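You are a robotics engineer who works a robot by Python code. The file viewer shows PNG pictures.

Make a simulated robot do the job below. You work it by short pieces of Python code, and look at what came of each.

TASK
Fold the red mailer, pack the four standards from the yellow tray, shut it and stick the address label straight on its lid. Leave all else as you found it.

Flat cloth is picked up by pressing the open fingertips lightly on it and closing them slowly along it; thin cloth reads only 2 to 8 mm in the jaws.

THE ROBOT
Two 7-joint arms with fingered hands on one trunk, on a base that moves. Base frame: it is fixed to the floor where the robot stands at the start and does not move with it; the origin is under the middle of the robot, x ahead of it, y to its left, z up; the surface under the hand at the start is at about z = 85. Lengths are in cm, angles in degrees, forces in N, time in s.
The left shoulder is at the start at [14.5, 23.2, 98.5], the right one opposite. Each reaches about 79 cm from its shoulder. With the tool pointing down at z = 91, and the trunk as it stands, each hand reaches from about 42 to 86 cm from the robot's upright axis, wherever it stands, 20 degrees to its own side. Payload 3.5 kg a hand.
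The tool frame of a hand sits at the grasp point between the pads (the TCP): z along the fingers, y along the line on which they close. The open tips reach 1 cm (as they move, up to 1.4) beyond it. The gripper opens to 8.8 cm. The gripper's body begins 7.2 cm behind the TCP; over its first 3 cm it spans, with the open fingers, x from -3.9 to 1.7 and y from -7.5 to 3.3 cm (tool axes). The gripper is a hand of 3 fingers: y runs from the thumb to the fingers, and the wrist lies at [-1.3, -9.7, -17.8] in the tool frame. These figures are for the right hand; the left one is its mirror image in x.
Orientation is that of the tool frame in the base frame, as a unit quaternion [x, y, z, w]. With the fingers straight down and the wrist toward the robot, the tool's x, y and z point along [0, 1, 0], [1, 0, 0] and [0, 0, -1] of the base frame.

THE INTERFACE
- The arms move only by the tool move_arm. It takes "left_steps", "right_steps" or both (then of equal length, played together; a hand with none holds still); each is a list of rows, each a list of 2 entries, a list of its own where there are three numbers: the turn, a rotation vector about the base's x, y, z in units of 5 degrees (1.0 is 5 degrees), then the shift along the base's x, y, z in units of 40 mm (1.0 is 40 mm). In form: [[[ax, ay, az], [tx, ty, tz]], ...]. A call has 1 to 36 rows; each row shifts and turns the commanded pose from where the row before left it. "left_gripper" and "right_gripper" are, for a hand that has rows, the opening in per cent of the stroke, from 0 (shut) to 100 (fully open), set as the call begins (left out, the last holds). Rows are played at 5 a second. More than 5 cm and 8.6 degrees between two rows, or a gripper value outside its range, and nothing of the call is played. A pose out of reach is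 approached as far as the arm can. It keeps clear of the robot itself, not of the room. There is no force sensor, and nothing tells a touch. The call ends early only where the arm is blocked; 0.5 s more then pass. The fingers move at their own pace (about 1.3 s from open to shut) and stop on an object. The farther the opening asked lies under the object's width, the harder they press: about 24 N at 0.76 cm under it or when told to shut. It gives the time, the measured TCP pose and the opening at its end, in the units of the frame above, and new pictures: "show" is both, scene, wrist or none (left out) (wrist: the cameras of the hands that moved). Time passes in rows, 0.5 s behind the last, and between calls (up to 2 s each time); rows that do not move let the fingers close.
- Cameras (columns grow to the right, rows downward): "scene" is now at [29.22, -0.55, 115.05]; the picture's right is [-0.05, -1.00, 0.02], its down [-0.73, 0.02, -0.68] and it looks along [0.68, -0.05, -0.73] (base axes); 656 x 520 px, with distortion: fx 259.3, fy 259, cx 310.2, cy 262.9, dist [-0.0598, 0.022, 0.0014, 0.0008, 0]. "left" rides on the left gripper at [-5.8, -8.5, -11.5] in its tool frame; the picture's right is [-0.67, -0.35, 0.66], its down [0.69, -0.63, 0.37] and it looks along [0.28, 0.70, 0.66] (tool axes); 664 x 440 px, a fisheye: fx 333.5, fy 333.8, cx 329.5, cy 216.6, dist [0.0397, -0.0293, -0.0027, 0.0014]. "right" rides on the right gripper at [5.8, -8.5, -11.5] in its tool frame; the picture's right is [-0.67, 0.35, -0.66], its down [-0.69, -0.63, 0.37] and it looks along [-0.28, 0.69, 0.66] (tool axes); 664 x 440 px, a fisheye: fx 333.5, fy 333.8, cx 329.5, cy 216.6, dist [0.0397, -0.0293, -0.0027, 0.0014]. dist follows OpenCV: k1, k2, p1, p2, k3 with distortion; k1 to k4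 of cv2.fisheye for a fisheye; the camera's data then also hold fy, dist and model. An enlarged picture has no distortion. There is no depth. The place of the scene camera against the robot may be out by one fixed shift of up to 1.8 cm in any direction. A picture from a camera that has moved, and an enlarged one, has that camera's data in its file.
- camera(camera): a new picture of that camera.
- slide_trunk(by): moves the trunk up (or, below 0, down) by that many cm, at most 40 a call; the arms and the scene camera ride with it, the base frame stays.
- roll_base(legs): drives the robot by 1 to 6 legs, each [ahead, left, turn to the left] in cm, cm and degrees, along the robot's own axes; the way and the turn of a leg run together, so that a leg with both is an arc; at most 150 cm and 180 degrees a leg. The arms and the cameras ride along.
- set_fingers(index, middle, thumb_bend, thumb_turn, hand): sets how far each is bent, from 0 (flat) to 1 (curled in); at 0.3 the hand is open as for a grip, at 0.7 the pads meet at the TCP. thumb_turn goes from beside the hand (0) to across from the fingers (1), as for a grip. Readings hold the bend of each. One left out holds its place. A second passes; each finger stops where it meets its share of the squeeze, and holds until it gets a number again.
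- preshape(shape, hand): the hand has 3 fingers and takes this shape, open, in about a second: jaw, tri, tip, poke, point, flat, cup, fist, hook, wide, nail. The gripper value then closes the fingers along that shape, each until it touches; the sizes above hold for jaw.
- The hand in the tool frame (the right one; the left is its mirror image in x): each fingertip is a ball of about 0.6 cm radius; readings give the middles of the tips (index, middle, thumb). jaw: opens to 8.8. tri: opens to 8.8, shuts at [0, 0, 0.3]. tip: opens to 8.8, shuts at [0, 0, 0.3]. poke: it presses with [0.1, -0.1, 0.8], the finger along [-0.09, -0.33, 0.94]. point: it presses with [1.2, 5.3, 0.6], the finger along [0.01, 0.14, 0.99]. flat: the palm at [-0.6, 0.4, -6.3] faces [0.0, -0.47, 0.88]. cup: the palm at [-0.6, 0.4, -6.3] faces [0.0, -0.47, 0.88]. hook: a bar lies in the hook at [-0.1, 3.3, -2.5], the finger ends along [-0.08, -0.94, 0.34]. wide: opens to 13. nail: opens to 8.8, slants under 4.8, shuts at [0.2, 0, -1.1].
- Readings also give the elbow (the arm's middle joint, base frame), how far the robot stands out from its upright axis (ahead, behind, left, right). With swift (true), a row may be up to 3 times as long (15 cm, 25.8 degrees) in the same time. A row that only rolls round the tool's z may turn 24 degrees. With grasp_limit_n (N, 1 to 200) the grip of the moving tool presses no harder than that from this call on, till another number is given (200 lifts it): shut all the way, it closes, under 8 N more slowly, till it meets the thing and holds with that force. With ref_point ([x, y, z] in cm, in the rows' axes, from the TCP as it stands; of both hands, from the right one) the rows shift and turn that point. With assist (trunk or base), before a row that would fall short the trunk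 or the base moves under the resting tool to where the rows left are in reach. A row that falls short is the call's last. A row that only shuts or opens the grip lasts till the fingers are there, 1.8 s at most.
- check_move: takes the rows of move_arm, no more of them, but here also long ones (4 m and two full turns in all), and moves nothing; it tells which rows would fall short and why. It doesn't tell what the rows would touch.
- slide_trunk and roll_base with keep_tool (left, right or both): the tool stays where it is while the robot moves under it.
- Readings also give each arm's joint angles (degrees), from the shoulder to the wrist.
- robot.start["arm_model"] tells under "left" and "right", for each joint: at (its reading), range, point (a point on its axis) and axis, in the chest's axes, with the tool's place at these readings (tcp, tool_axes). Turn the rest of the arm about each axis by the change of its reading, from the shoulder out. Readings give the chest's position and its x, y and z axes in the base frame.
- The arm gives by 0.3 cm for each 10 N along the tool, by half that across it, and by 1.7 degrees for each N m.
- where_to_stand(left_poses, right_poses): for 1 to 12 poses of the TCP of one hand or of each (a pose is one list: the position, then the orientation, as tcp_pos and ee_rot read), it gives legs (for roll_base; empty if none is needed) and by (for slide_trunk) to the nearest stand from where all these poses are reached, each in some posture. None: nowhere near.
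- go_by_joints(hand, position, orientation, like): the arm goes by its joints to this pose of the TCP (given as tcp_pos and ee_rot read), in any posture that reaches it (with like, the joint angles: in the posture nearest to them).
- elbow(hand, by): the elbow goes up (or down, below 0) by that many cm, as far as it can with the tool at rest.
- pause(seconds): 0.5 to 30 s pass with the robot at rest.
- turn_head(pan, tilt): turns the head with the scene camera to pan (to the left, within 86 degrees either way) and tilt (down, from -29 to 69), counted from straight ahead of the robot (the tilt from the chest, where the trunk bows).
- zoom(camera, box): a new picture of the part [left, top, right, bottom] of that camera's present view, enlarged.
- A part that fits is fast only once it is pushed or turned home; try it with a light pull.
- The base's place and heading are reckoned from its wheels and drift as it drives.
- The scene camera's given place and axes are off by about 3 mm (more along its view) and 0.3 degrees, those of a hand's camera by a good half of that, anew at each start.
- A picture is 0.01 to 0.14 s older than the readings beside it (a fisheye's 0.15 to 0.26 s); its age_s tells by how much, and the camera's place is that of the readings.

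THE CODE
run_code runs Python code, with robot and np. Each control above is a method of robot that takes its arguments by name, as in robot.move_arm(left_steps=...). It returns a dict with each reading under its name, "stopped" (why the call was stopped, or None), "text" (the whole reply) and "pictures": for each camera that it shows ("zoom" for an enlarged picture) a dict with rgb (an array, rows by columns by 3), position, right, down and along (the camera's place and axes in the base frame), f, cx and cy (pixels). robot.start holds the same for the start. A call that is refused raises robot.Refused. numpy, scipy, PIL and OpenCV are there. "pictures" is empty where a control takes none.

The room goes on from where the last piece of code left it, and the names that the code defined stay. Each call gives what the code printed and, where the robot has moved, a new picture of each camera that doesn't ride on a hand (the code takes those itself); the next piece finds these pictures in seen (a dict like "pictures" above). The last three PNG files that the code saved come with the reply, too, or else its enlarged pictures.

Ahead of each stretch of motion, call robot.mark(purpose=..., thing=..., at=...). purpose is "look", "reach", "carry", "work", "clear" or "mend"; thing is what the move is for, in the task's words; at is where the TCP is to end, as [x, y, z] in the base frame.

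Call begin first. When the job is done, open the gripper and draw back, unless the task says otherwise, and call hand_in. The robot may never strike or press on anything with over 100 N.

Request:
begin()

```text
The code runs in /workdir/runs/start0.
t: 0.0
left_tcp_pos: [45.68, 23.84, 105.59]
left_ee_rot: [0.707, 0.707, -0.001, -0.001]
left_finger_gap: 8.75
left_shape: jaw
left_bend: [0.3, 0.3, 0.3, 0.97]
left_fingertips: [[-0.48, 4.87, 0.18], [0.9, 4.98, 0.35], [-0.07, -5.01, 0.12]]
left_joint angles: [119.6, 92.2, -44.4, 123.7, 143.5, -126.3, 107.1]
left_elbow: [26.78, 48.49, 109.46]
right_tcp_pos: [40.78, -14.93, 112.18]
right_ee_rot: [0.707, 0.707, -0.001, 0.0]
right_finger_gap: 8.73
right_shape: jaw
right_bend: [0.3, 0.3, 0.3, 0.97]
right_fingertips: [[0.55, 4.91, 0.22], [-0.94, 4.98, 0.26], [-0.01, -5.02, 0.12]]
right_joint angles: [152.5, 77.8, -64.9, 117.3, -120.6, 134.1, -153.3]
right_elbow: [28.5, -42.22, 117.84]
trunk travel left (down, up): [-7.5, 38.0]
robot x, y, heading: [-0.21, 0.09, -0.1]
stands out: [52.2, 24.4, 55.2, 48.8]
chest position: [8.51, -0.02, 97.8]
chest axes: [[0.9283, -0.0001, -0.3719], [0.0, 1.0, -0.0003], [0.3719, 0.0003, 0.9283]]
head pan, tilt: [-3.1, 25.3]
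at 0 s; pictures: scene
```

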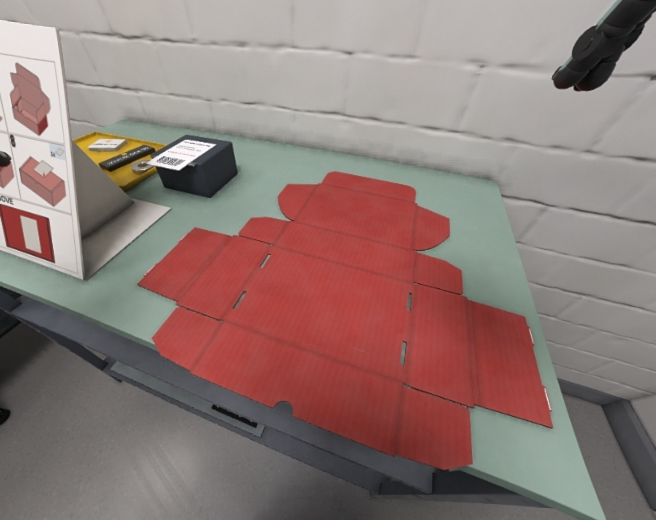

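```python
import json
print(robot.start.keys())
for k,v in robot.start.items():
    if k not in ('pictures','text'):
        print(k, v)
p=robot.start['pictures']['scene']
print({k:v for k,v in p.items() if k!='rgb'})
r=robot.zoom(camera='scene', box=[0,20,130,280])
r=robot.zoom(camera='scene', box=[60,110,250,220])
print([x for x in dir(robot) if not x.startswith('_')])
```

```text
dict_keys(['stopped', 'text', 't', 'left_tcp_pos', 'left_ee_rot', 'left_finger_gap', 'left_shape', 'left_bend', 'left_fingertips', 'left_joint angles', 'left_elbow', 'right_tcp_pos', 'right_ee_rot', 'right_finger_gap', 'right_shape', 'right_bend', 'right_fingertips', 'right_joint angles', 'right_elbow', 'trunk travel left (down, up)', 'robot x, y, heading', 'stands out', 'chest position', 'chest axes', 'head pan, tilt', 'pictures', 'arm_model'])
stopped None
t 0.0
left_tcp_pos [45.68, 23.84, 105.59]
left_ee_rot [0.707, 0.707, -0.001, -0.001]
left_finger_gap 8.75
left_shape jaw
left_bend [0.3, 0.3, 0.3, 0.97]
left_fingertips [[-0.48, 4.87, 0.18], [0.9, 4.98, 0.35], [-0.07, -5.01, 0.12]]
left_joint angles [119.6, 92.2, -44.4, 123.7, 143.5, -126.3, 107.1]
left_elbow [26.78, 48.49, 109.46]
right_tcp_pos [40.78, -14.93, 112.18]
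right_ee_rot [0.707, 0.707, -0.001, 0.0]
right_finger_gap 8.73
right_shape jaw
right_bend [0.3, 0.3, 0.3, 0.97]
right_fingertips [[0.55, 4.91, 0.22], [-0.94, 4.98, 0.26], [-0.01, -5.02, 0.12]]
right_joint angles [152.5, 77.8, -64.9, 117.3, -120.6, 134.1, -153.3]
right_elbow [28.5, -42.22, 117.84]
trunk travel left (down, up) [-7.5, 38.0]
robot x, y, heading [-0.21, 0.09, -0.1]
stands out [52.2, 24.4, 55.2, 48.8]
chest position [8.51, -0.02, 97.8]
chest axes [[0.9283, -0.0001, -0.3719], [0.0, 1.0, -0.0003], [0.3719, 0.0003, 0.9283]]
head pan, tilt [-3.1, 25.3]
arm_model {'left': {'at': [119.58, 92.2, -44.36, 123.7, 143.51, -126.27, 107.11], 'range': [[-66.0, 170.0], [-23.0, 147.0], [-147.0, 147.0], [2.0, 144.0], [-164.0, 164.0], [-164.0, 164.0], [-172.0, 172.0]], 'point': [[3.56, 17.27, 0.01], [5.28, 23.13, 2.86], [7.3, 31.12, 6.56], [12.67, 48.46, 17.65], [14.2, 41.9, 24.48], [15.53, 25.0, 33.98], [20.25, 25.0, 31.15]], 'axis': [[0.0013, -0.9552, -0.2958], [-0.497, -0.2573, 0.8287], [-0.2231, -0.885, -0.4086], [0.947, -0.0975, -0.306], [-0.0684, 0.8698, -0.4887], [-0.8551, 0.2538, -0.4521], [-0.8573, -0.0005, 0.5149]], 'slides': [False, False, False, False, False, False, False], 'tcp': [31.18, 23.73, 21.13], 'tool_axes': [[-0.0009, 1.0, -0.0005], [0.9271, 0.001, 0.3748], [0.3748, -0.0002, -0.9271]]}, 'right': {'at': [152.5, 77.75, -64.85, 117.31, -120.57, 134.08, -153.29], 'range': [[-66.0, 170.0], [-23.0, 147.0], [-147.0, 147.0], [2.0, 144.0], [-164.0, 164.0], [-164.0, 164.0], [-172.0, 172.0]], 'point': [[3.57, -17.33, 0.0], [4.47, -22.96, 3.59], [6.5, -29.32, 9.69], [11.18, -42.15, 26.0], [10.66, -34.49, 31.74], [8.39, -16.31, 38.23], [13.1, -16.3, 35.4]], 'axis': [[-0.0011, -0.9554, 0.2952], [0.8888, -0.1362, -0.4375], [0.2243, -0.7034, 0.6745], [-0.9744, -0.1732, 0.1434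], [-0.1171, 0.9353, 0.3339], [0.2275, 0.7742, -0.5907], [0.857, 0.0011, -0.5153]], 'slides': [False, False, False, False, False, False, False], 'tcp': [24.03, -15.02, 25.37], 'tool_axes': [[-0.0008, 1.0, 0.0008], [0.9273, 0.0004, 0.3743], [0.3743, 0.001, -0.9273]]}}
{'position': array([ 29.22,  -0.55, 115.05]), 'right': array([-0.0507, -0.9985,  0.0207]), 'down': array([-0.7327,  0.0231, -0.6802]), 'along': array([ 0.6787, -0.0496, -0.7328]), 'f': 259.3, 'cx': 310.2, 'cy': 262.9, 'fy': 259.0, 'dist': array([-0.0598,  0.022 ,  0.0014,  0.0008,  0.    ]), 'model': 'radial', 'age_s': 0.026}
['Refused', 'start']
at 0 s; pictures: 002_zoom.png, 003_zoom.png
```

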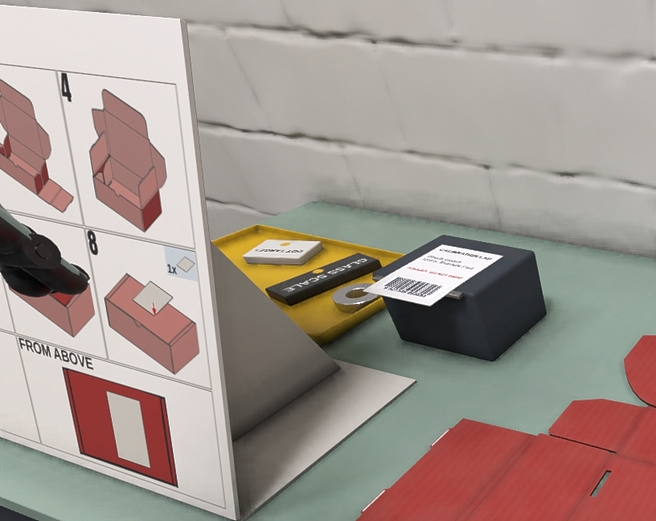

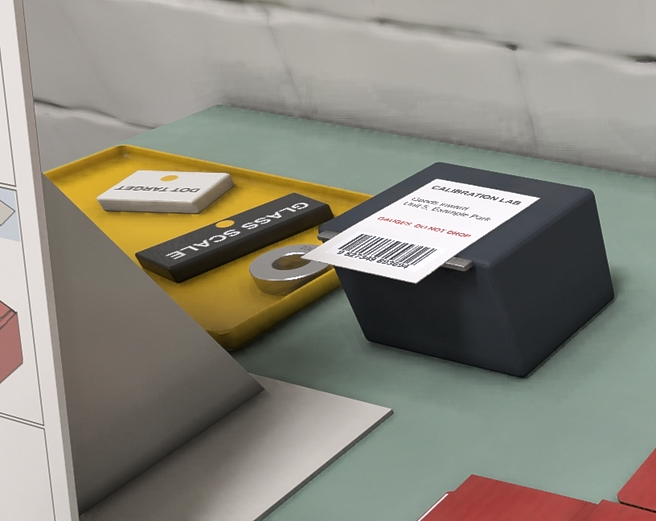

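```python
S0=robot.start['pictures']['scene']
robot.mark(purpose="look", thing="instruction card and yellow tray", at=[45.68,23.84,105.59])
r=robot.turn_head(pan=45, tilt=15)
print(r['text'])
S1=r['pictures']['scene']
print({k:v for k,v in S1.items() if k!='rgb'})
```

```text
t: 1.6
left_tcp_pos: [45.68, 23.86, 105.56]
left_ee_rot: [0.707, 0.707, -0.002, 0.0]
left_finger_gap: 8.75
left_shape: jaw
left_bend: [0.3, 0.3, 0.3, 0.97]
left_fingertips: [[-0.48, 4.87, 0.18], [0.9, 4.98, 0.35], [-0.07, -5.01, 0.12]]
left_joint angles: [119.5, 92.3, -44.3, 123.7, 143.5, -126.2, 107.0]
left_elbow: [26.78, 48.49, 109.46]
right_tcp_pos: [40.76, -14.94, 112.21]
right_ee_rot: [0.707, 0.707, -0.001, 0.0]
right_finger_gap: 8.73
right_shape: jaw
right_bend: [0.3, 0.3, 0.3, 0.97]
right_fingertips: [[0.55, 4.91, 0.22], [-0.94, 4.98, 0.26], [-0.01, -5.02, 0.12]]
right_joint angles: [152.6, 77.8, -64.9, 117.3, -120.5, 134.1, -153.4]
right_elbow: [28.53, -41.99, 117.97]
trunk travel left (down, up): [-7.5, 38.0]
robot x, y, heading: [-0.21, 0.09, -0.1]
stands out: [52.2, 24.4, 55.2, 48.8]
chest position: [8.51, -0.01, 97.8]
chest axes: [[0.9283, -0.0001, -0.3719], [0.0, 1.0, -0.0004], [0.3719, 0.0004, 0.9283]]
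head pan, tilt: [45.0, 15.0]
{'position': array([ 27.18,   7.88, 117.99]), 'right': array([ 0.6566, -0.707 , -0.2628]), 'down': array([-0.5291, -0.1834, -0.8285]), 'along': array([ 0.5376,  0.683 , -0.4945]), 'f': 259.3, 'cx': 310.2, 'cy': 262.9, 'fy': 259.0, 'dist': array([-0.0598,  0.022 ,  0.0014,  0.0008,  0.    ]), 'model': 'radial', 'age_s': 0.05}
at 2 s; pictures: scene
```

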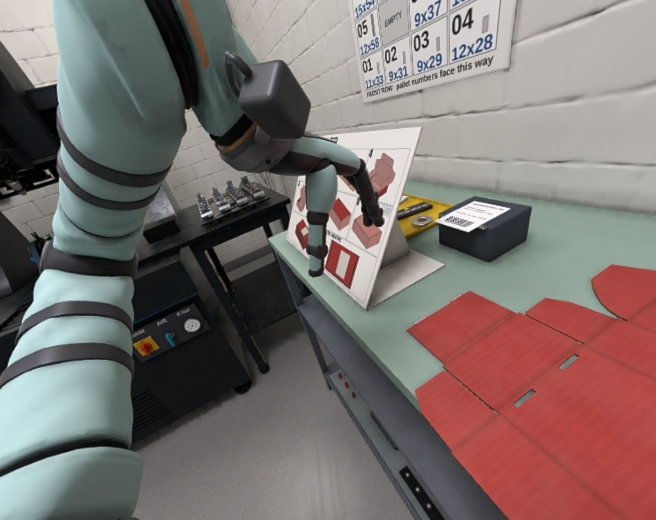

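```python
from PIL import Image
def save(p,name):
    Image.fromarray(np.asarray(p['rgb']).astype(np.uint8)).save(name)
r=robot.zoom(camera='scene', box=[270,120,440,320]); save(r['pictures']['zoom'],'a.png')
r=robot.camera(camera='left'); L0=r['pictures']['left']; save(L0,'b.png')
r=robot.camera(camera='right'); R0=r['pictures']['right']; save(R0,'c.png')
print({k:v for k,v in L0.items() if k!='rgb'})
print({k:v for k,v in R0.items() if k!='rgb'})
```

```text
{'position': array([ 37.12,  18.01, 116.98]), 'right': array([-0.3502, -0.671 , -0.6535]), 'down': array([-0.6311,  0.6846, -0.3646]), 'along': array([ 0.6921,  0.2848, -0.6633]), 'f': 333.5, 'cx': 329.5, 'cy': 216.6, 'fy': 333.8, 'dist': array([ 0.0397, -0.0293, -0.0027,  0.0014]), 'model': 'fisheye', 'age_s': 0.21}
{'position': array([ 32.19,  -9.13, 123.77]), 'right': array([ 0.3518, -0.6697,  0.654 ]), 'down': array([-0.6297, -0.6863, -0.364 ]), 'along': array([ 0.6926, -0.2838, -0.6631]), 'f': 333.5, 'cx': 329.5, 'cy': 216.6, 'fy': 333.8, 'dist': array([ 0.0397, -0.0293, -0.0027,  0.0014]), 'model': 'fisheye', 'age_s': 0.196}
at 2 s; pictures: a.png, b.png, c.png
```

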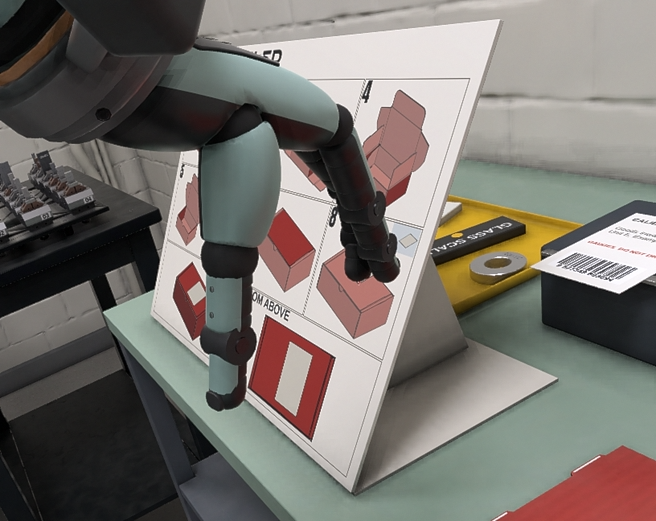

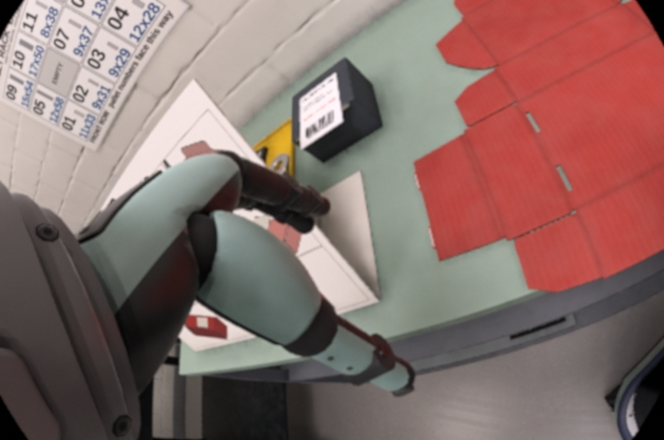

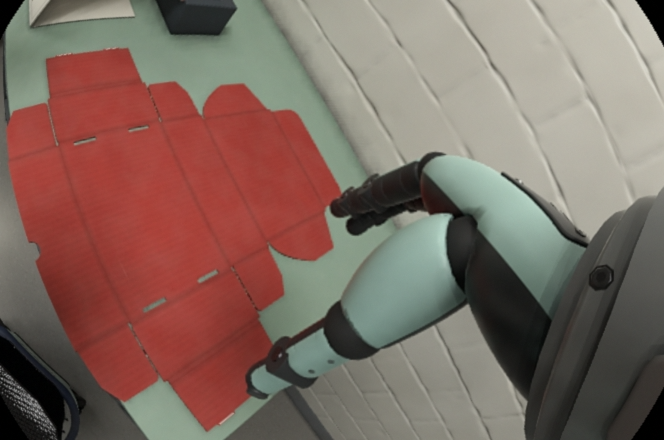

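```python
import cv2
from scipy.spatial.transform import Rotation as Rot
from PIL import ImageDraw
np.set_printoptions(precision=2, suppress=True, linewidth=160)
def camR(p):
    R=np.stack([p['right'],p['down'],p['along']],1).astype(float)
    u,s,vt=np.linalg.svd(R); return u@vt
def Kof(p): return np.array([[p['f'],0,p['cx']],[0,p.get('fy',p['f']),p['cy']],[0,0,1.]])
def ray(p,uv):
    uv=np.array(uv,float).reshape(-1,1,2); m=p.get('model')
    if m=='fisheye': n=cv2.fisheye.undistortPoints(uv,Kof(p),np.array(p['dist'],float))
    elif m=='radial': n=cv2.undistortPointsIter(uv,Kof(p),np.array(p['dist'],float),None,None,(3,100,1e-9))
    else: n=cv2.undistortPoints(uv,Kof(p),None)
    n=n.reshape(-1,2); d=np.c_[n,np.ones(len(n))]@camR(p).T
    return d/np.linalg.norm(d,axis=1,keepdims=True)
def onz(p,uv,z):
    d=ray(p,uv); o=np.array(p['position'],float); t=(z-o[2])/d[:,2]
    return (o+d*t[:,None]).squeeze()
def proj(p,X):
    X=np.array(X,float).reshape(-1,3); c=(X-np.array(p['position']))@camR(p); m=p.get('model')
    if m=='fisheye':
        r=np.hypot(c[:,0],c[:,1]); th=np.arctan2(r,c[:,2]); k=p['dist']
        td=th*(1+k[0]*th**2+k[1]*th**4+k[2]*th**6+k[3]*th**8); s=td/np.maximum(r,1e-9)
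        x,y=c[:,0]*s,c[:,1]*s
        bad=th>1.35
    else:
        x,y=c[:,0]/c[:,2],c[:,1]/c[:,2]; bad=c[:,2]<0.1
        if m=='radial':
            k1,k2,p1,p2,k3=p['dist']; r2=x*x+y*y; f=1+k1*r2+k2*r2**2+k3*r2**3
            x,y=x*f+2*p1*x*y+p2*(r2+2*x*x), y*f+p1*(r2+2*y*y)+2*p2*x*y
    uv=np.c_[x*p['f']+p['cx'],y*p.get('fy',p['f'])+p['cy']]; uv[bad]=-1e4
    return uv
def tri(obs):
    A=np.zeros((3,3)); b=np.zeros(3); L=[]
    for p,uv in obs:
        d=ray(p,uv)[0]; o=np.array(p['position'],float); M=np.eye(3)-np.outer(d,d); A+=M; b+=M@o; L.append((M,o))
    X=np.linalg.solve(A,b); return X,[round(float(np.linalg.norm(M@(X-o))),2) for M,o in L]
def ortho(p,z,xr,yr,s=10,grid=5):
    # picture: up=+x, left=+y
    xs=np.arange(xr[1],xr[0],-1/s); ys=np.arange(yr[1],yr[0],-1/s)
    X,Y=np.meshgrid(xs,ys,indexing='ij'); P=np.c_[X.ravel(),Y.ravel(),np.full(X.size,z)]
    uv=proj(p,P).reshape(X.shape+(2,)).astype(np.float32)
    im=Image.fromarray(cv2.remap(np.asarray(p['rgb']).astype(np.uint8),uv[...,0],uv[...,1],cv2.INTER_CUBIC))
    if grid:
        d=ImageDraw.Draw(im,'RGBA')
        for x in np.arange(np.ceil(xr[0]/grid)*grid,xr[1],grid):
            d.line([(0,(xr[1]-x)*s),(im.width,(xr[1]-x)*s)],fill=(255,255,255,60)); d.text((2,(xr[1]-x)*s),'%g'%x,fill=(255,255,0))
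        for y in np.arange(np.ceil(yr[0]/grid)*grid,yr[1],grid):
            d.line([((yr[1]-y)*s,0),((yr[1]-y)*s,im.height)],fill=(255,255,255,60)); d.text(((yr[1]-y)*s,2),'%g'%y,fill=(255,255,0))
    return im
ortho(S0,85,(25,100),(-50,60),s=10).save('a.png')
ortho(R0,85,(25,100),(-50,60),s=10).save('b.png')
ortho(L0,85,(25,100),(-50,60),s=10).save('c.png')
```

```text
at 2 s; pictures: a.png, b.png, c.png
```

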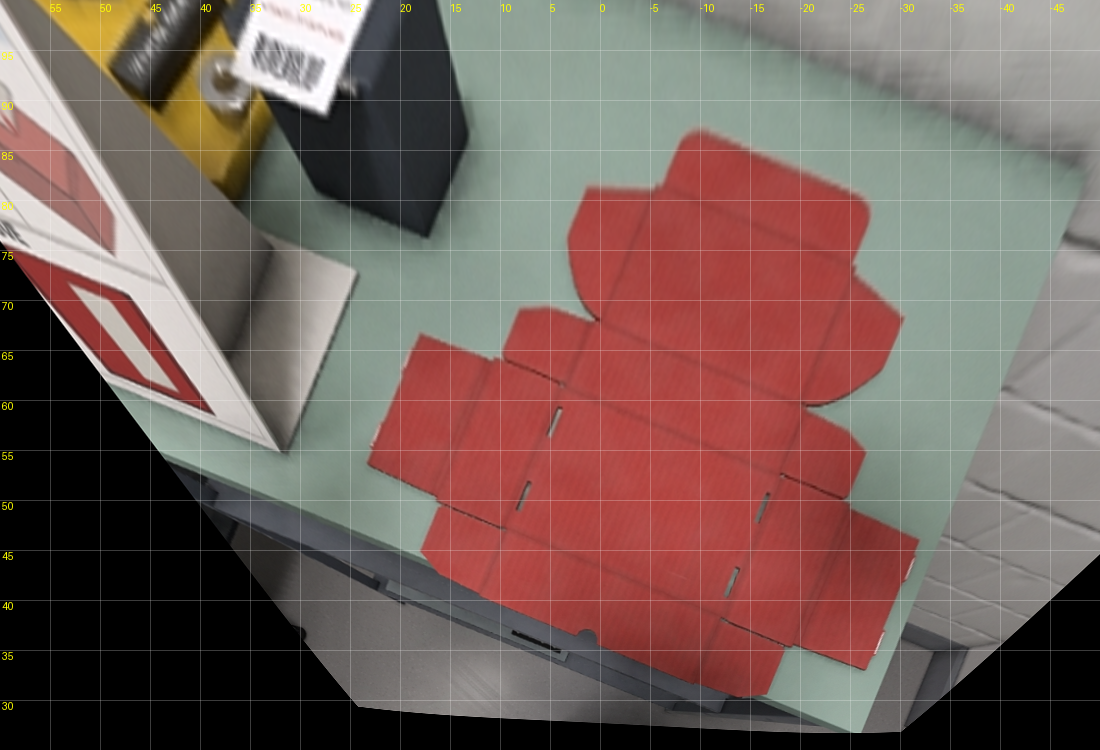

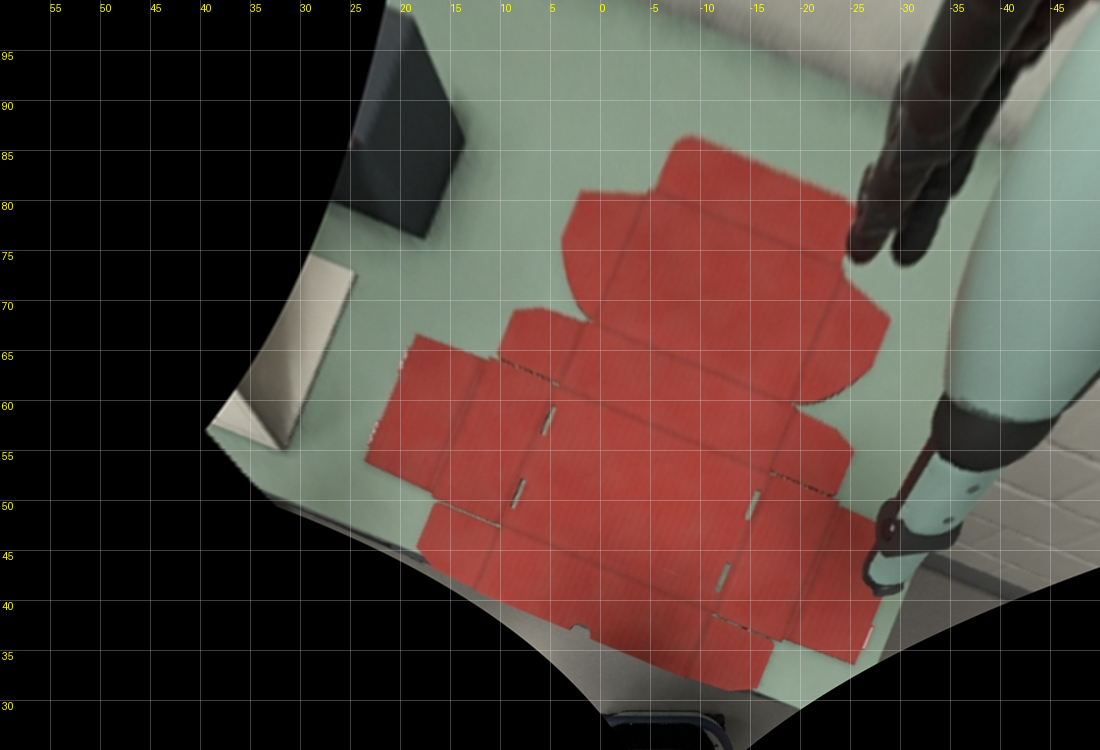

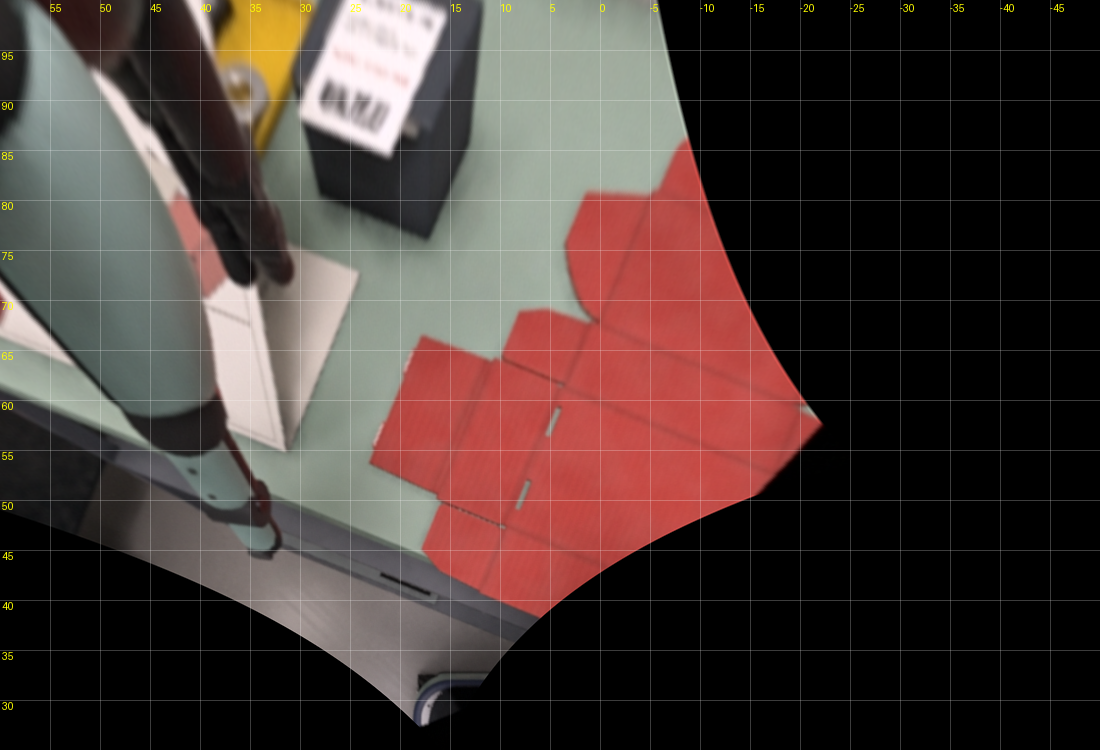

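```python
def orthoF(p,z,C,ang,ur,vr,s=20,grid=5):
    a=np.radians(ang); U=np.array([np.cos(a),np.sin(a)]); V=np.array([-np.sin(a),np.cos(a)])
    us=np.arange(ur[1],ur[0],-1/s); vs=np.arange(vr[1],vr[0],-1/s)
    A,B=np.meshgrid(us,vs,indexing='ij'); XY=np.array(C[:2])+A.ravel()[:,None]*U+B.ravel()[:,None]*V
    uv=proj(p,np.c_[XY,np.full(len(XY),z)]).reshape(A.shape+(2,)).astype(np.float32)
    im=Image.fromarray(cv2.remap(np.asarray(p['rgb']).astype(np.uint8),uv[...,0],uv[...,1],cv2.INTER_CUBIC))
    if grid:
        d=ImageDraw.Draw(im,'RGBA')
        for x in np.arange(np.ceil(ur[0]/grid)*grid,ur[1],grid):
            d.line([(0,(ur[1]-x)*s),(im.width,(ur[1]-x)*s)],fill=(255,255,255,50)); d.text((2,(ur[1]-x)*s),'%g'%x,fill=(255,255,0))
        for y in np.arange(np.ceil(vr[0]/grid)*grid,vr[1],grid):
            d.line([((vr[1]-y)*s,0),((vr[1]-y)*s,im.height)],fill=(255,255,255,50)); d.text(((vr[1]-y)*s,2),'%g'%y,fill=(255,255,0))
    return im
orthoF(S0,85.2,(50,-4.2),-22,(-20,45),(-35,40),s=16).save('a.png')
# card corners
print(tri([(S0,(57,27)),(S1,(421,127))]))
print(tri([(S0,(84,280)),(S1,(367,309))]))
print(tri([(S0,(171,209)),(S1,(445,265))]))
```

```text
(array([ 68.35,  25.37, 112.01]), [0.08, 0.08])
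(array([53.4 , 30.01, 86.62]), [0.08, 0.08])
(array([71.01, 23.29, 86.06]), [0.05, 0.05])
at 2 s; pictures: a.png
```

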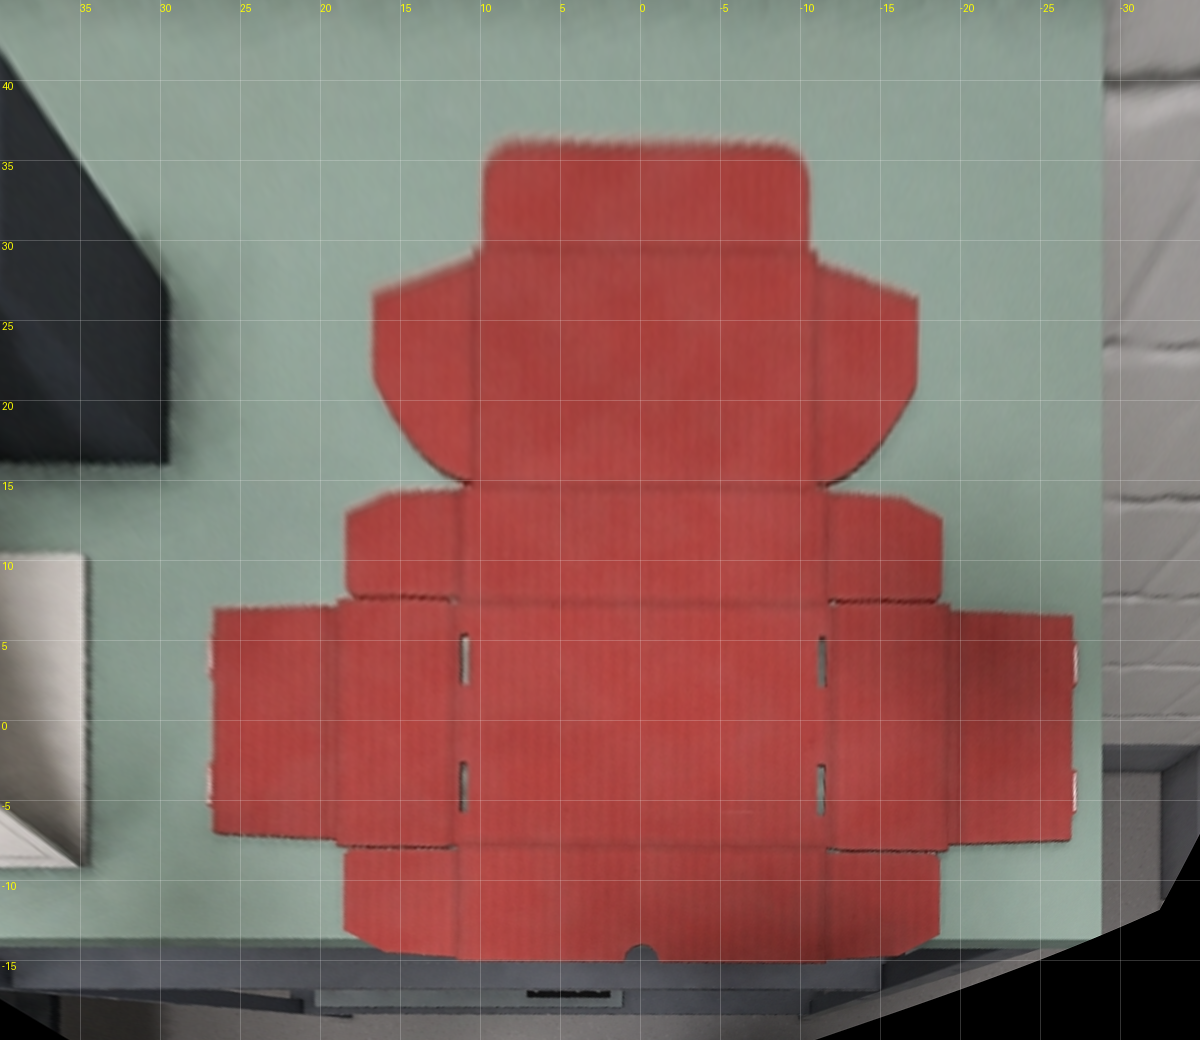

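```python
robot.mark(purpose="reach", thing="red mailer", at=[53,19,120])
r=robot.slide_trunk(by=15)
print(r['text'])
S2=robot.camera(camera='scene')['pictures']['scene']
```

```text
t: 4.0
left_tcp_pos: [45.96, 23.76, 120.29]
left_ee_rot: [0.708, 0.706, -0.001, 0.001]
left_finger_gap: 8.75
left_shape: jaw
left_bend: [0.3, 0.3, 0.3, 0.97]
left_fingertips: [[-0.48, 4.87, 0.18], [0.9, 4.98, 0.35], [-0.07, -5.01, 0.12]]
left_joint angles: [106.4, 85.4, -57.7, 116.4, 125.7, -109.1, 92.7]
left_elbow: [21.48, 47.52, 127.73]
right_tcp_pos: [40.88, -14.87, 127.04]
right_ee_rot: [0.707, 0.707, -0.001, -0.002]
right_finger_gap: 8.74
right_shape: jaw
right_bend: [0.3, 0.3, 0.3, 0.97]
right_fingertips: [[0.55, 4.91, 0.22], [-0.94, 4.98, 0.26], [-0.01, -5.02, 0.12]]
right_joint angles: [134.1, 74.9, -73.2, 113.3, -116.7, 115.4, -148.8]
right_elbow: [22.33, -41.99, 135.6]
trunk travel left (down, up): [-22.5, 23.0]
robot x, y, heading: [-0.21, 0.09, -0.1]
stands out: [52.3, 23.0, 54.0, 48.0]
chest position: [1.53, 0.1, 114.94]
chest axes: [[0.9898, -0.0001, -0.1426], [0.0, 1.0, -0.0004], [0.1426, 0.0004, 0.9898]]
head pan, tilt: [45.0, 15.0]
at 4 s; pictures: scene
```

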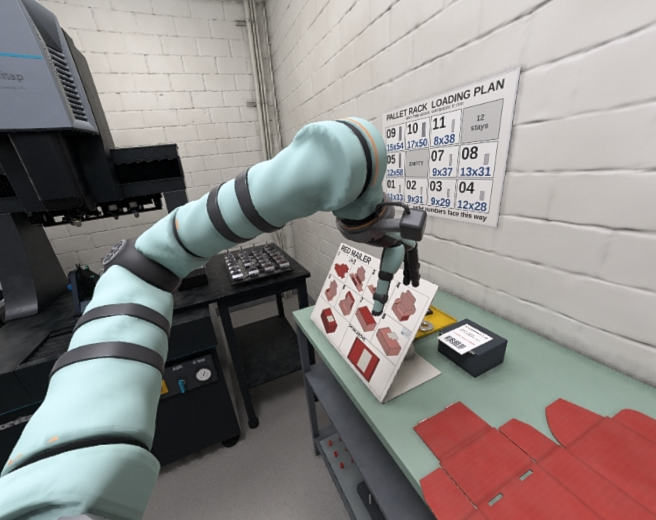

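```python
r=robot.roll_base(legs=[[1.1,15.0,-22.1]])
print(r['text'])
S3=r['pictures']['scene']
print({k:v for k,v in S3.items() if k!='rgb'})
```

```text
t: 6.0
left_tcp_pos: [55.36, 18.57, 120.35]
left_ee_rot: [0.832, 0.555, 0.0, 0.002]
left_finger_gap: 8.75
left_shape: jaw
left_bend: [0.3, 0.3, 0.3, 0.97]
left_fingertips: [[-0.48, 4.87, 0.18], [0.9, 4.98, 0.35], [-0.07, -5.01, 0.12]]
left_joint angles: [106.5, 85.5, -57.6, 116.4, 125.8, -109.2, 92.7]
left_elbow: [42.01, 50.09, 127.69]
right_tcp_pos: [35.85, -15.24, 127.1]
right_ee_rot: [0.832, 0.555, 0.0, -0.001]
right_finger_gap: 8.74
right_shape: jaw
right_bend: [0.3, 0.3, 0.3, 0.97]
right_fingertips: [[0.55, 4.91, 0.22], [-0.94, 4.98, 0.26], [-0.01, -5.02, 0.12]]
right_joint angles: [134.3, 74.9, -73.1, 113.4, -116.6, 115.5, -148.8]
right_elbow: [8.24, -33.53, 135.59]
trunk travel left (down, up): [-22.5, 22.9]
robot x, y, heading: [3.77, 14.22, -22.9]
stands out: [52.2, 26.0, 54.2, 47.8]
chest position: [5.38, 13.57, 114.88]
chest axes: [[0.9139, -0.3804, -0.1421], [0.3841, 0.9233, -0.0015], [0.1318, -0.0532, 0.9898]]
head pan, tilt: [45.0, 15.0]
{'position': array([ 20.7 ,  15.72, 138.81]), 'right': array([ 0.38, -0.92, -0.1 ]), 'down': array([-0.36, -0.05, -0.93]), 'along': array([ 0.85,  0.39, -0.35]), 'f': 259.3, 'cx': 310.2, 'cy': 262.9, 'fy': 259.0, 'dist': array([-0.06,  0.02,  0.  ,  0.  ,  0.  ]), 'model': 'radial', 'age_s': 0.022}
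at 6 s; pictures: scene
```

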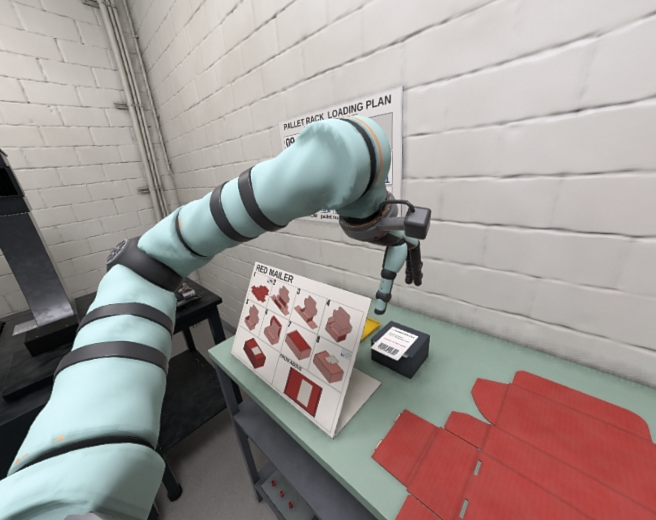

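```python
Z1=robot.zoom(camera='scene', box=[240,260,320,345])['pictures']['zoom']; save(Z1,'a.png')
Z2=robot.zoom(camera='scene', box=[275,275,375,375])['pictures']['zoom']; save(Z2,'b.png')
Z3=robot.zoom(camera='scene', box=[230,320,350,430])['pictures']['zoom']; save(Z3,'c.png')
```

```text
at 6 s; pictures: a.png, b.png, c.png
```

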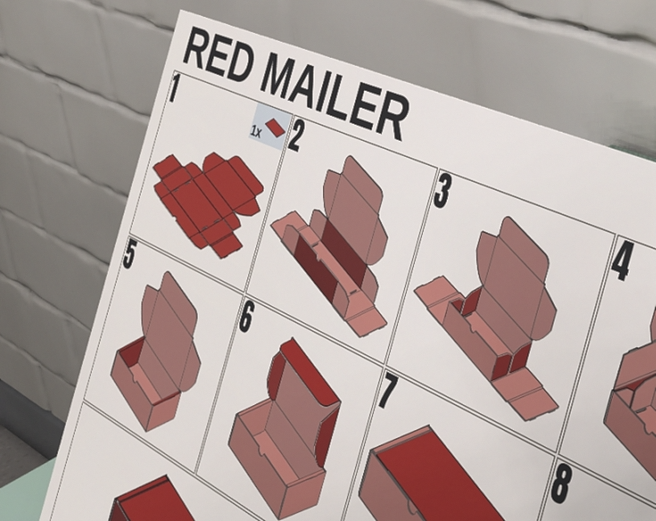

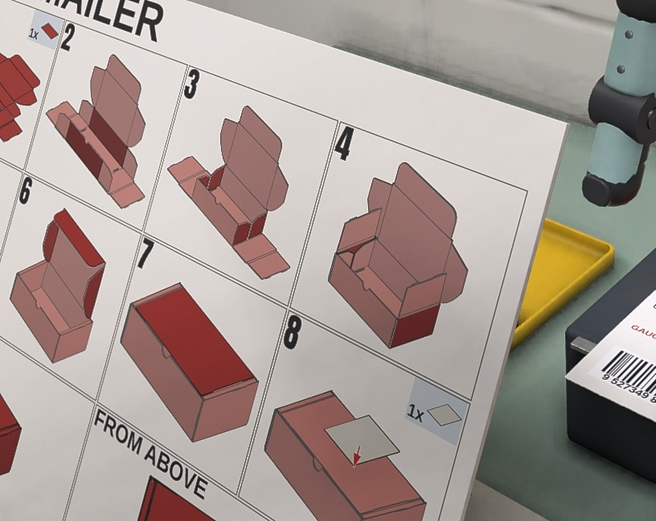

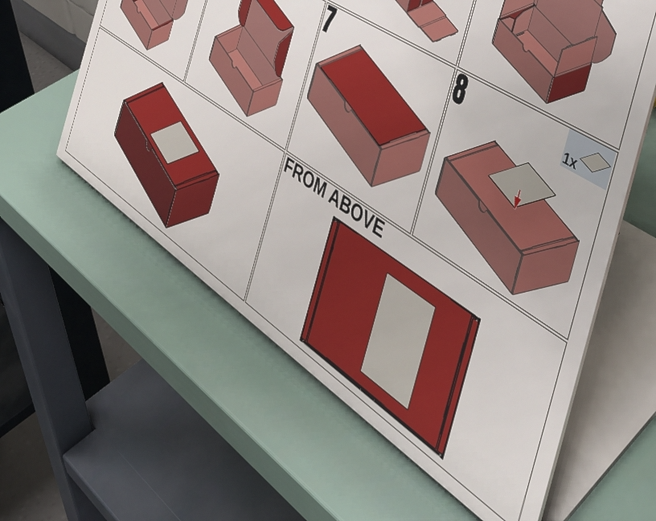

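```python
Z4=robot.zoom(camera='scene', box=[220,250,390,450])['pictures']['zoom']
corn=np.array([(255,262.5),(371,297.5),(333,438),(231,352)])
d=ray(S3,corn); o=S3['position']
# parallelogram: t0 d0 + t2 d2 = t1 d1 + t3 d3
A=np.stack([d[0],-d[1],d[3]*-1],1); t=np.linalg.solve(A,-d[2]); t=np.array([t[0],t[1],1,t[2]])
sc=(85.2-o[2])/d[2][2]; Pc=o+d*(t*sc)[:,None]; print(Pc)
W=np.linalg.norm(Pc[1]-Pc[0]); H=np.linalg.norm(Pc[3]-Pc[0]); print(W,H)
a,b=np.meshgrid(np.linspace(0,1,int(W*28)),np.linspace(0,1,int(H*28)))
P=Pc[0]+a.ravel()[:,None]*(Pc[1]-Pc[0])+b.ravel()[:,None]*(Pc[3]-Pc[0])
out=np.zeros(a.shape+(3,),np.uint8)
for Z in (Z4,Z3,Z2,Z1):
    uv=proj(Z,P).reshape(a.shape+(2,)).astype(np.float32)
    im=cv2.remap(np.asarray(Z['rgb']).astype(np.uint8),uv[...,0],uv[...,1],cv2.INTER_CUBIC)
    m=(uv[...,0]>1)&(uv[...,0]<654)&(uv[...,1]>1)&(uv[...,1]<518); out[m]=im[m]
Image.fromarray(out).save('a.png')
robot.mark(purpose="look", thing="red mailer", at=[55.4,18.6,120.4])
r=robot.turn_head(pan=0, tilt=48)
S4=r['pictures']['scene']
print({k:v for k,v in S4.items() if k!='rgb'})
```

```text
[[ 86.69  65.42 110.5 ]
 [ 68.89  24.46 111.66]
 [ 54.51  30.08  85.2 ]
 [ 72.31  71.04  84.03]]
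44.670094563652164 30.638240277378223
{'position': array([ 17.97,   8.2 , 132.73]), 'right': array([-0.38, -0.92,  0.  ]), 'down': array([-0.77,  0.32, -0.56]), 'along': array([ 0.51, -0.21, -0.83]), 'f': 259.3, 'cx': 310.2, 'cy': 262.9, 'fy': 259.0, 'dist': array([-0.06,  0.02,  0.  ,  0.  ,  0.  ]), 'model': 'radial', 'age_s': 0.039}
at 8 s; pictures: scene, a.png
```

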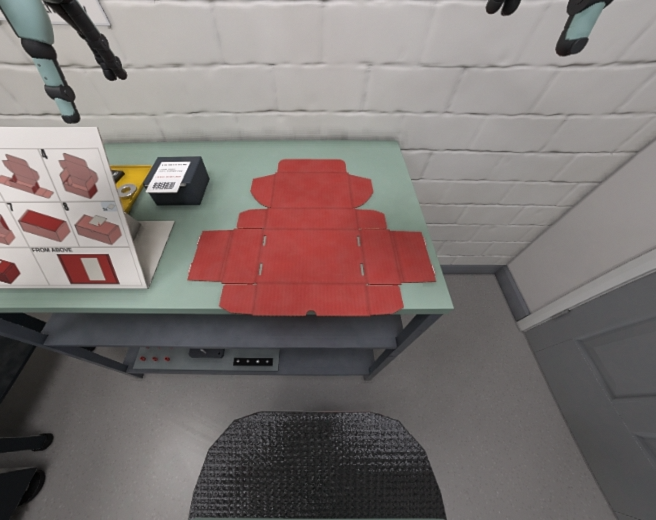

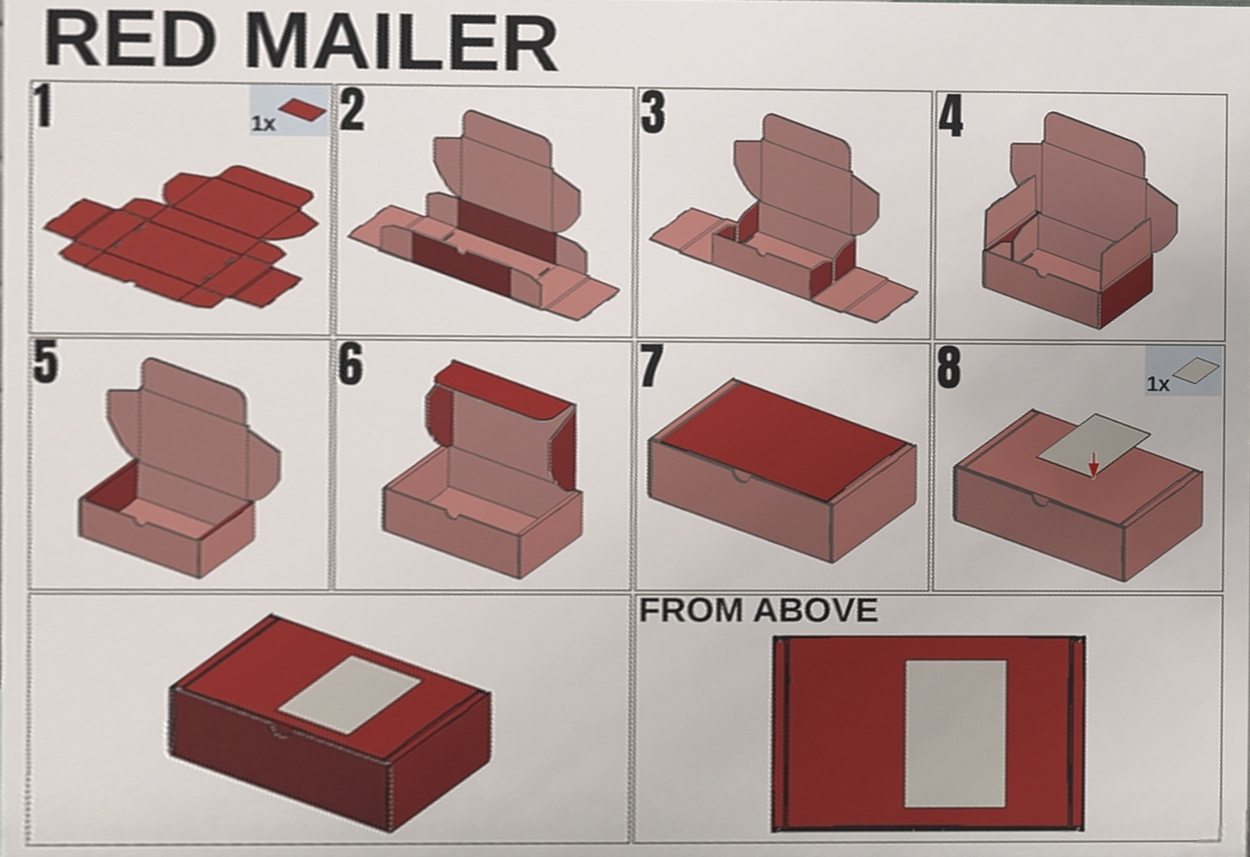

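```python
def zoom(box,cam='scene'): return robot.zoom(camera=cam, box=[int(b) for b in box])['pictures']['zoom']
Za=zoom([180,200,330,325]); Zb=zoom([300,200,450,325]); Zc=zoom([230,145,400,240])
save(Za,'a.png'); save(Zb,'b.png')
def mosaic(Zs,z,C,ang,ur,vr,s=20,grid=5):
    out=None
    for Z in Zs:
        im=np.asarray(orthoF(Z,z,C,ang,ur,vr,s,0)).copy()
        W=dict(Z); W['rgb']=np.full(np.asarray(Z['rgb']).shape,255,np.uint8)
        m=np.asarray(orthoF(W,z,C,ang,ur,vr,s,0))[...,0]==255
        if out is None: out=im
        else: out[m]=im[m]
    im=Image.fromarray(out); d=ImageDraw.Draw(im,'RGBA')
    if grid:
        for x in np.arange(np.ceil(ur[0]/grid)*grid,ur[1],grid):
            d.line([(0,(ur[1]-x)*s),(im.width,(ur[1]-x)*s)],fill=(255,255,255,50)); d.text((2,(ur[1]-x)*s),'%g'%x,fill=(255,255,0))
        for y in np.arange(np.ceil(vr[0]/grid)*grid,vr[1],grid):
            d.line([((vr[1]-y)*s,0),((vr[1]-y)*s,im.height)],fill=(255,255,255,50)); d.text(((vr[1]-y)*s,2),'%g'%y,fill=(255,255,0))
    return im
mosaic([S4,Zc,Za,Zb],85.2,(50,-4.2),-22.3,(-17,39),(-30,30),s=20).save('c.png')
```

```text
at 8 s; pictures: a.png, b.png, c.png
```

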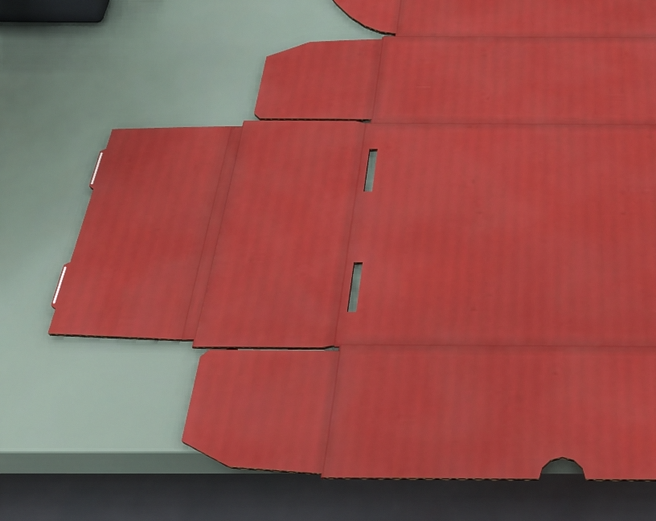

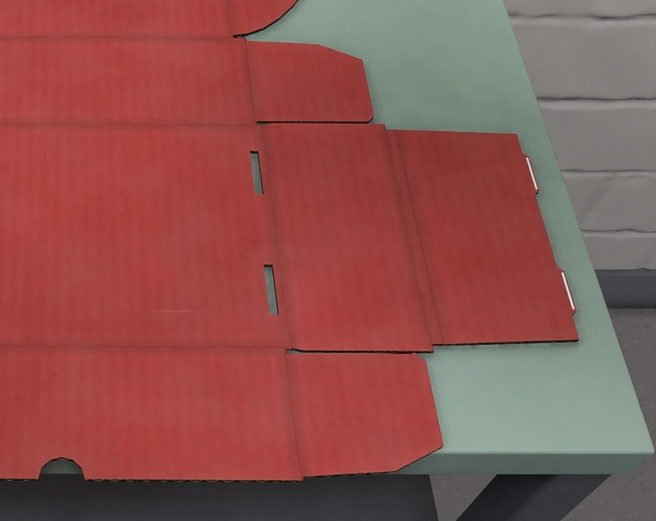

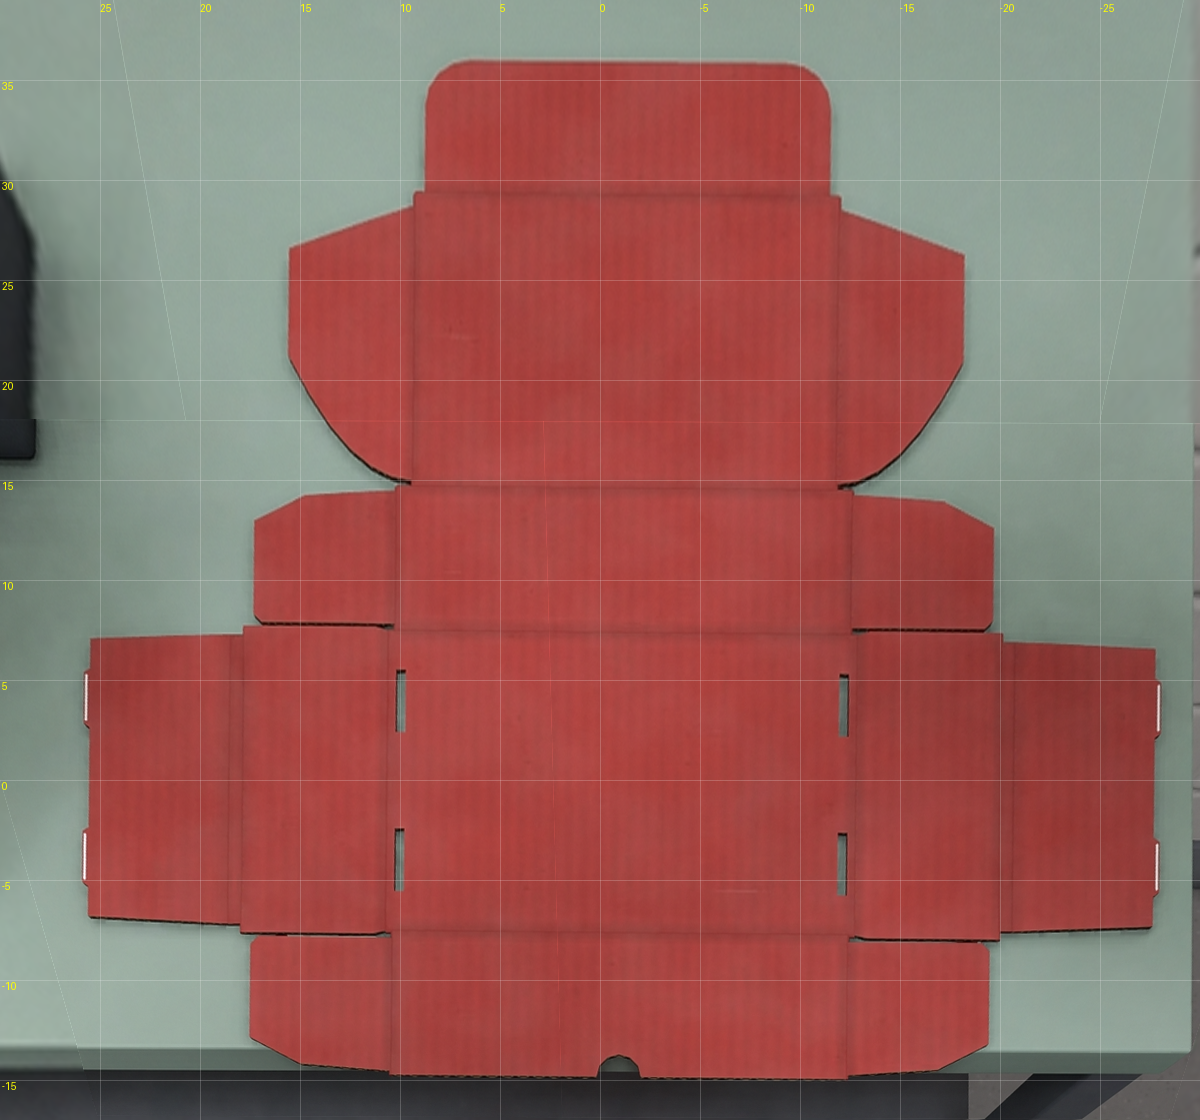

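```python
L1=robot.camera(camera='left')['pictures']['left']; R1=robot.camera(camera='right')['pictures']['right']
save(L1,'a.png'); save(R1,'b.png')
st=r
print(st['text'])
Zh=zoom([0,0,170,135]); save(Zh,'c.png')
```

```text
t: 7.6
left_tcp_pos: [55.35, 18.35, 120.54]
left_ee_rot: [0.832, 0.555, 0.0, 0.002]
left_finger_gap: 8.75
left_shape: jaw
left_bend: [0.3, 0.3, 0.3, 0.97]
left_fingertips: [[-0.48, 4.87, 0.18], [0.9, 4.98, 0.35], [-0.07, -5.01, 0.12]]
left_joint angles: [106.5, 85.5, -57.6, 116.4, 125.9, -109.2, 92.7]
left_elbow: [41.88, 49.57, 127.89]
right_tcp_pos: [35.85, -15.47, 127.17]
right_ee_rot: [0.832, 0.555, 0.001, -0.001]
right_finger_gap: 8.74
right_shape: jaw
right_bend: [0.3, 0.3, 0.3, 0.97]
right_fingertips: [[0.55, 4.91, 0.22], [-0.94, 4.98, 0.26], [-0.01, -5.02, 0.12]]
right_joint angles: [134.4, 74.9, -73.1, 113.4, -116.6, 115.5, -148.8]
right_elbow: [8.24, -33.53, 135.59]
trunk travel left (down, up): [-22.5, 22.9]
robot x, y, heading: [3.76, 14.21, -22.9]
stands out: [52.2, 26.0, 54.1, 48.0]
chest position: [5.15, 13.49, 114.84]
chest axes: [[0.9139, -0.3802, -0.142], [0.3841, 0.9233, -0.0003], [0.1312, -0.0542, 0.9899]]
head pan, tilt: [0.1, 48.0]
at 8 s; pictures: a.png, b.png, c.png
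```

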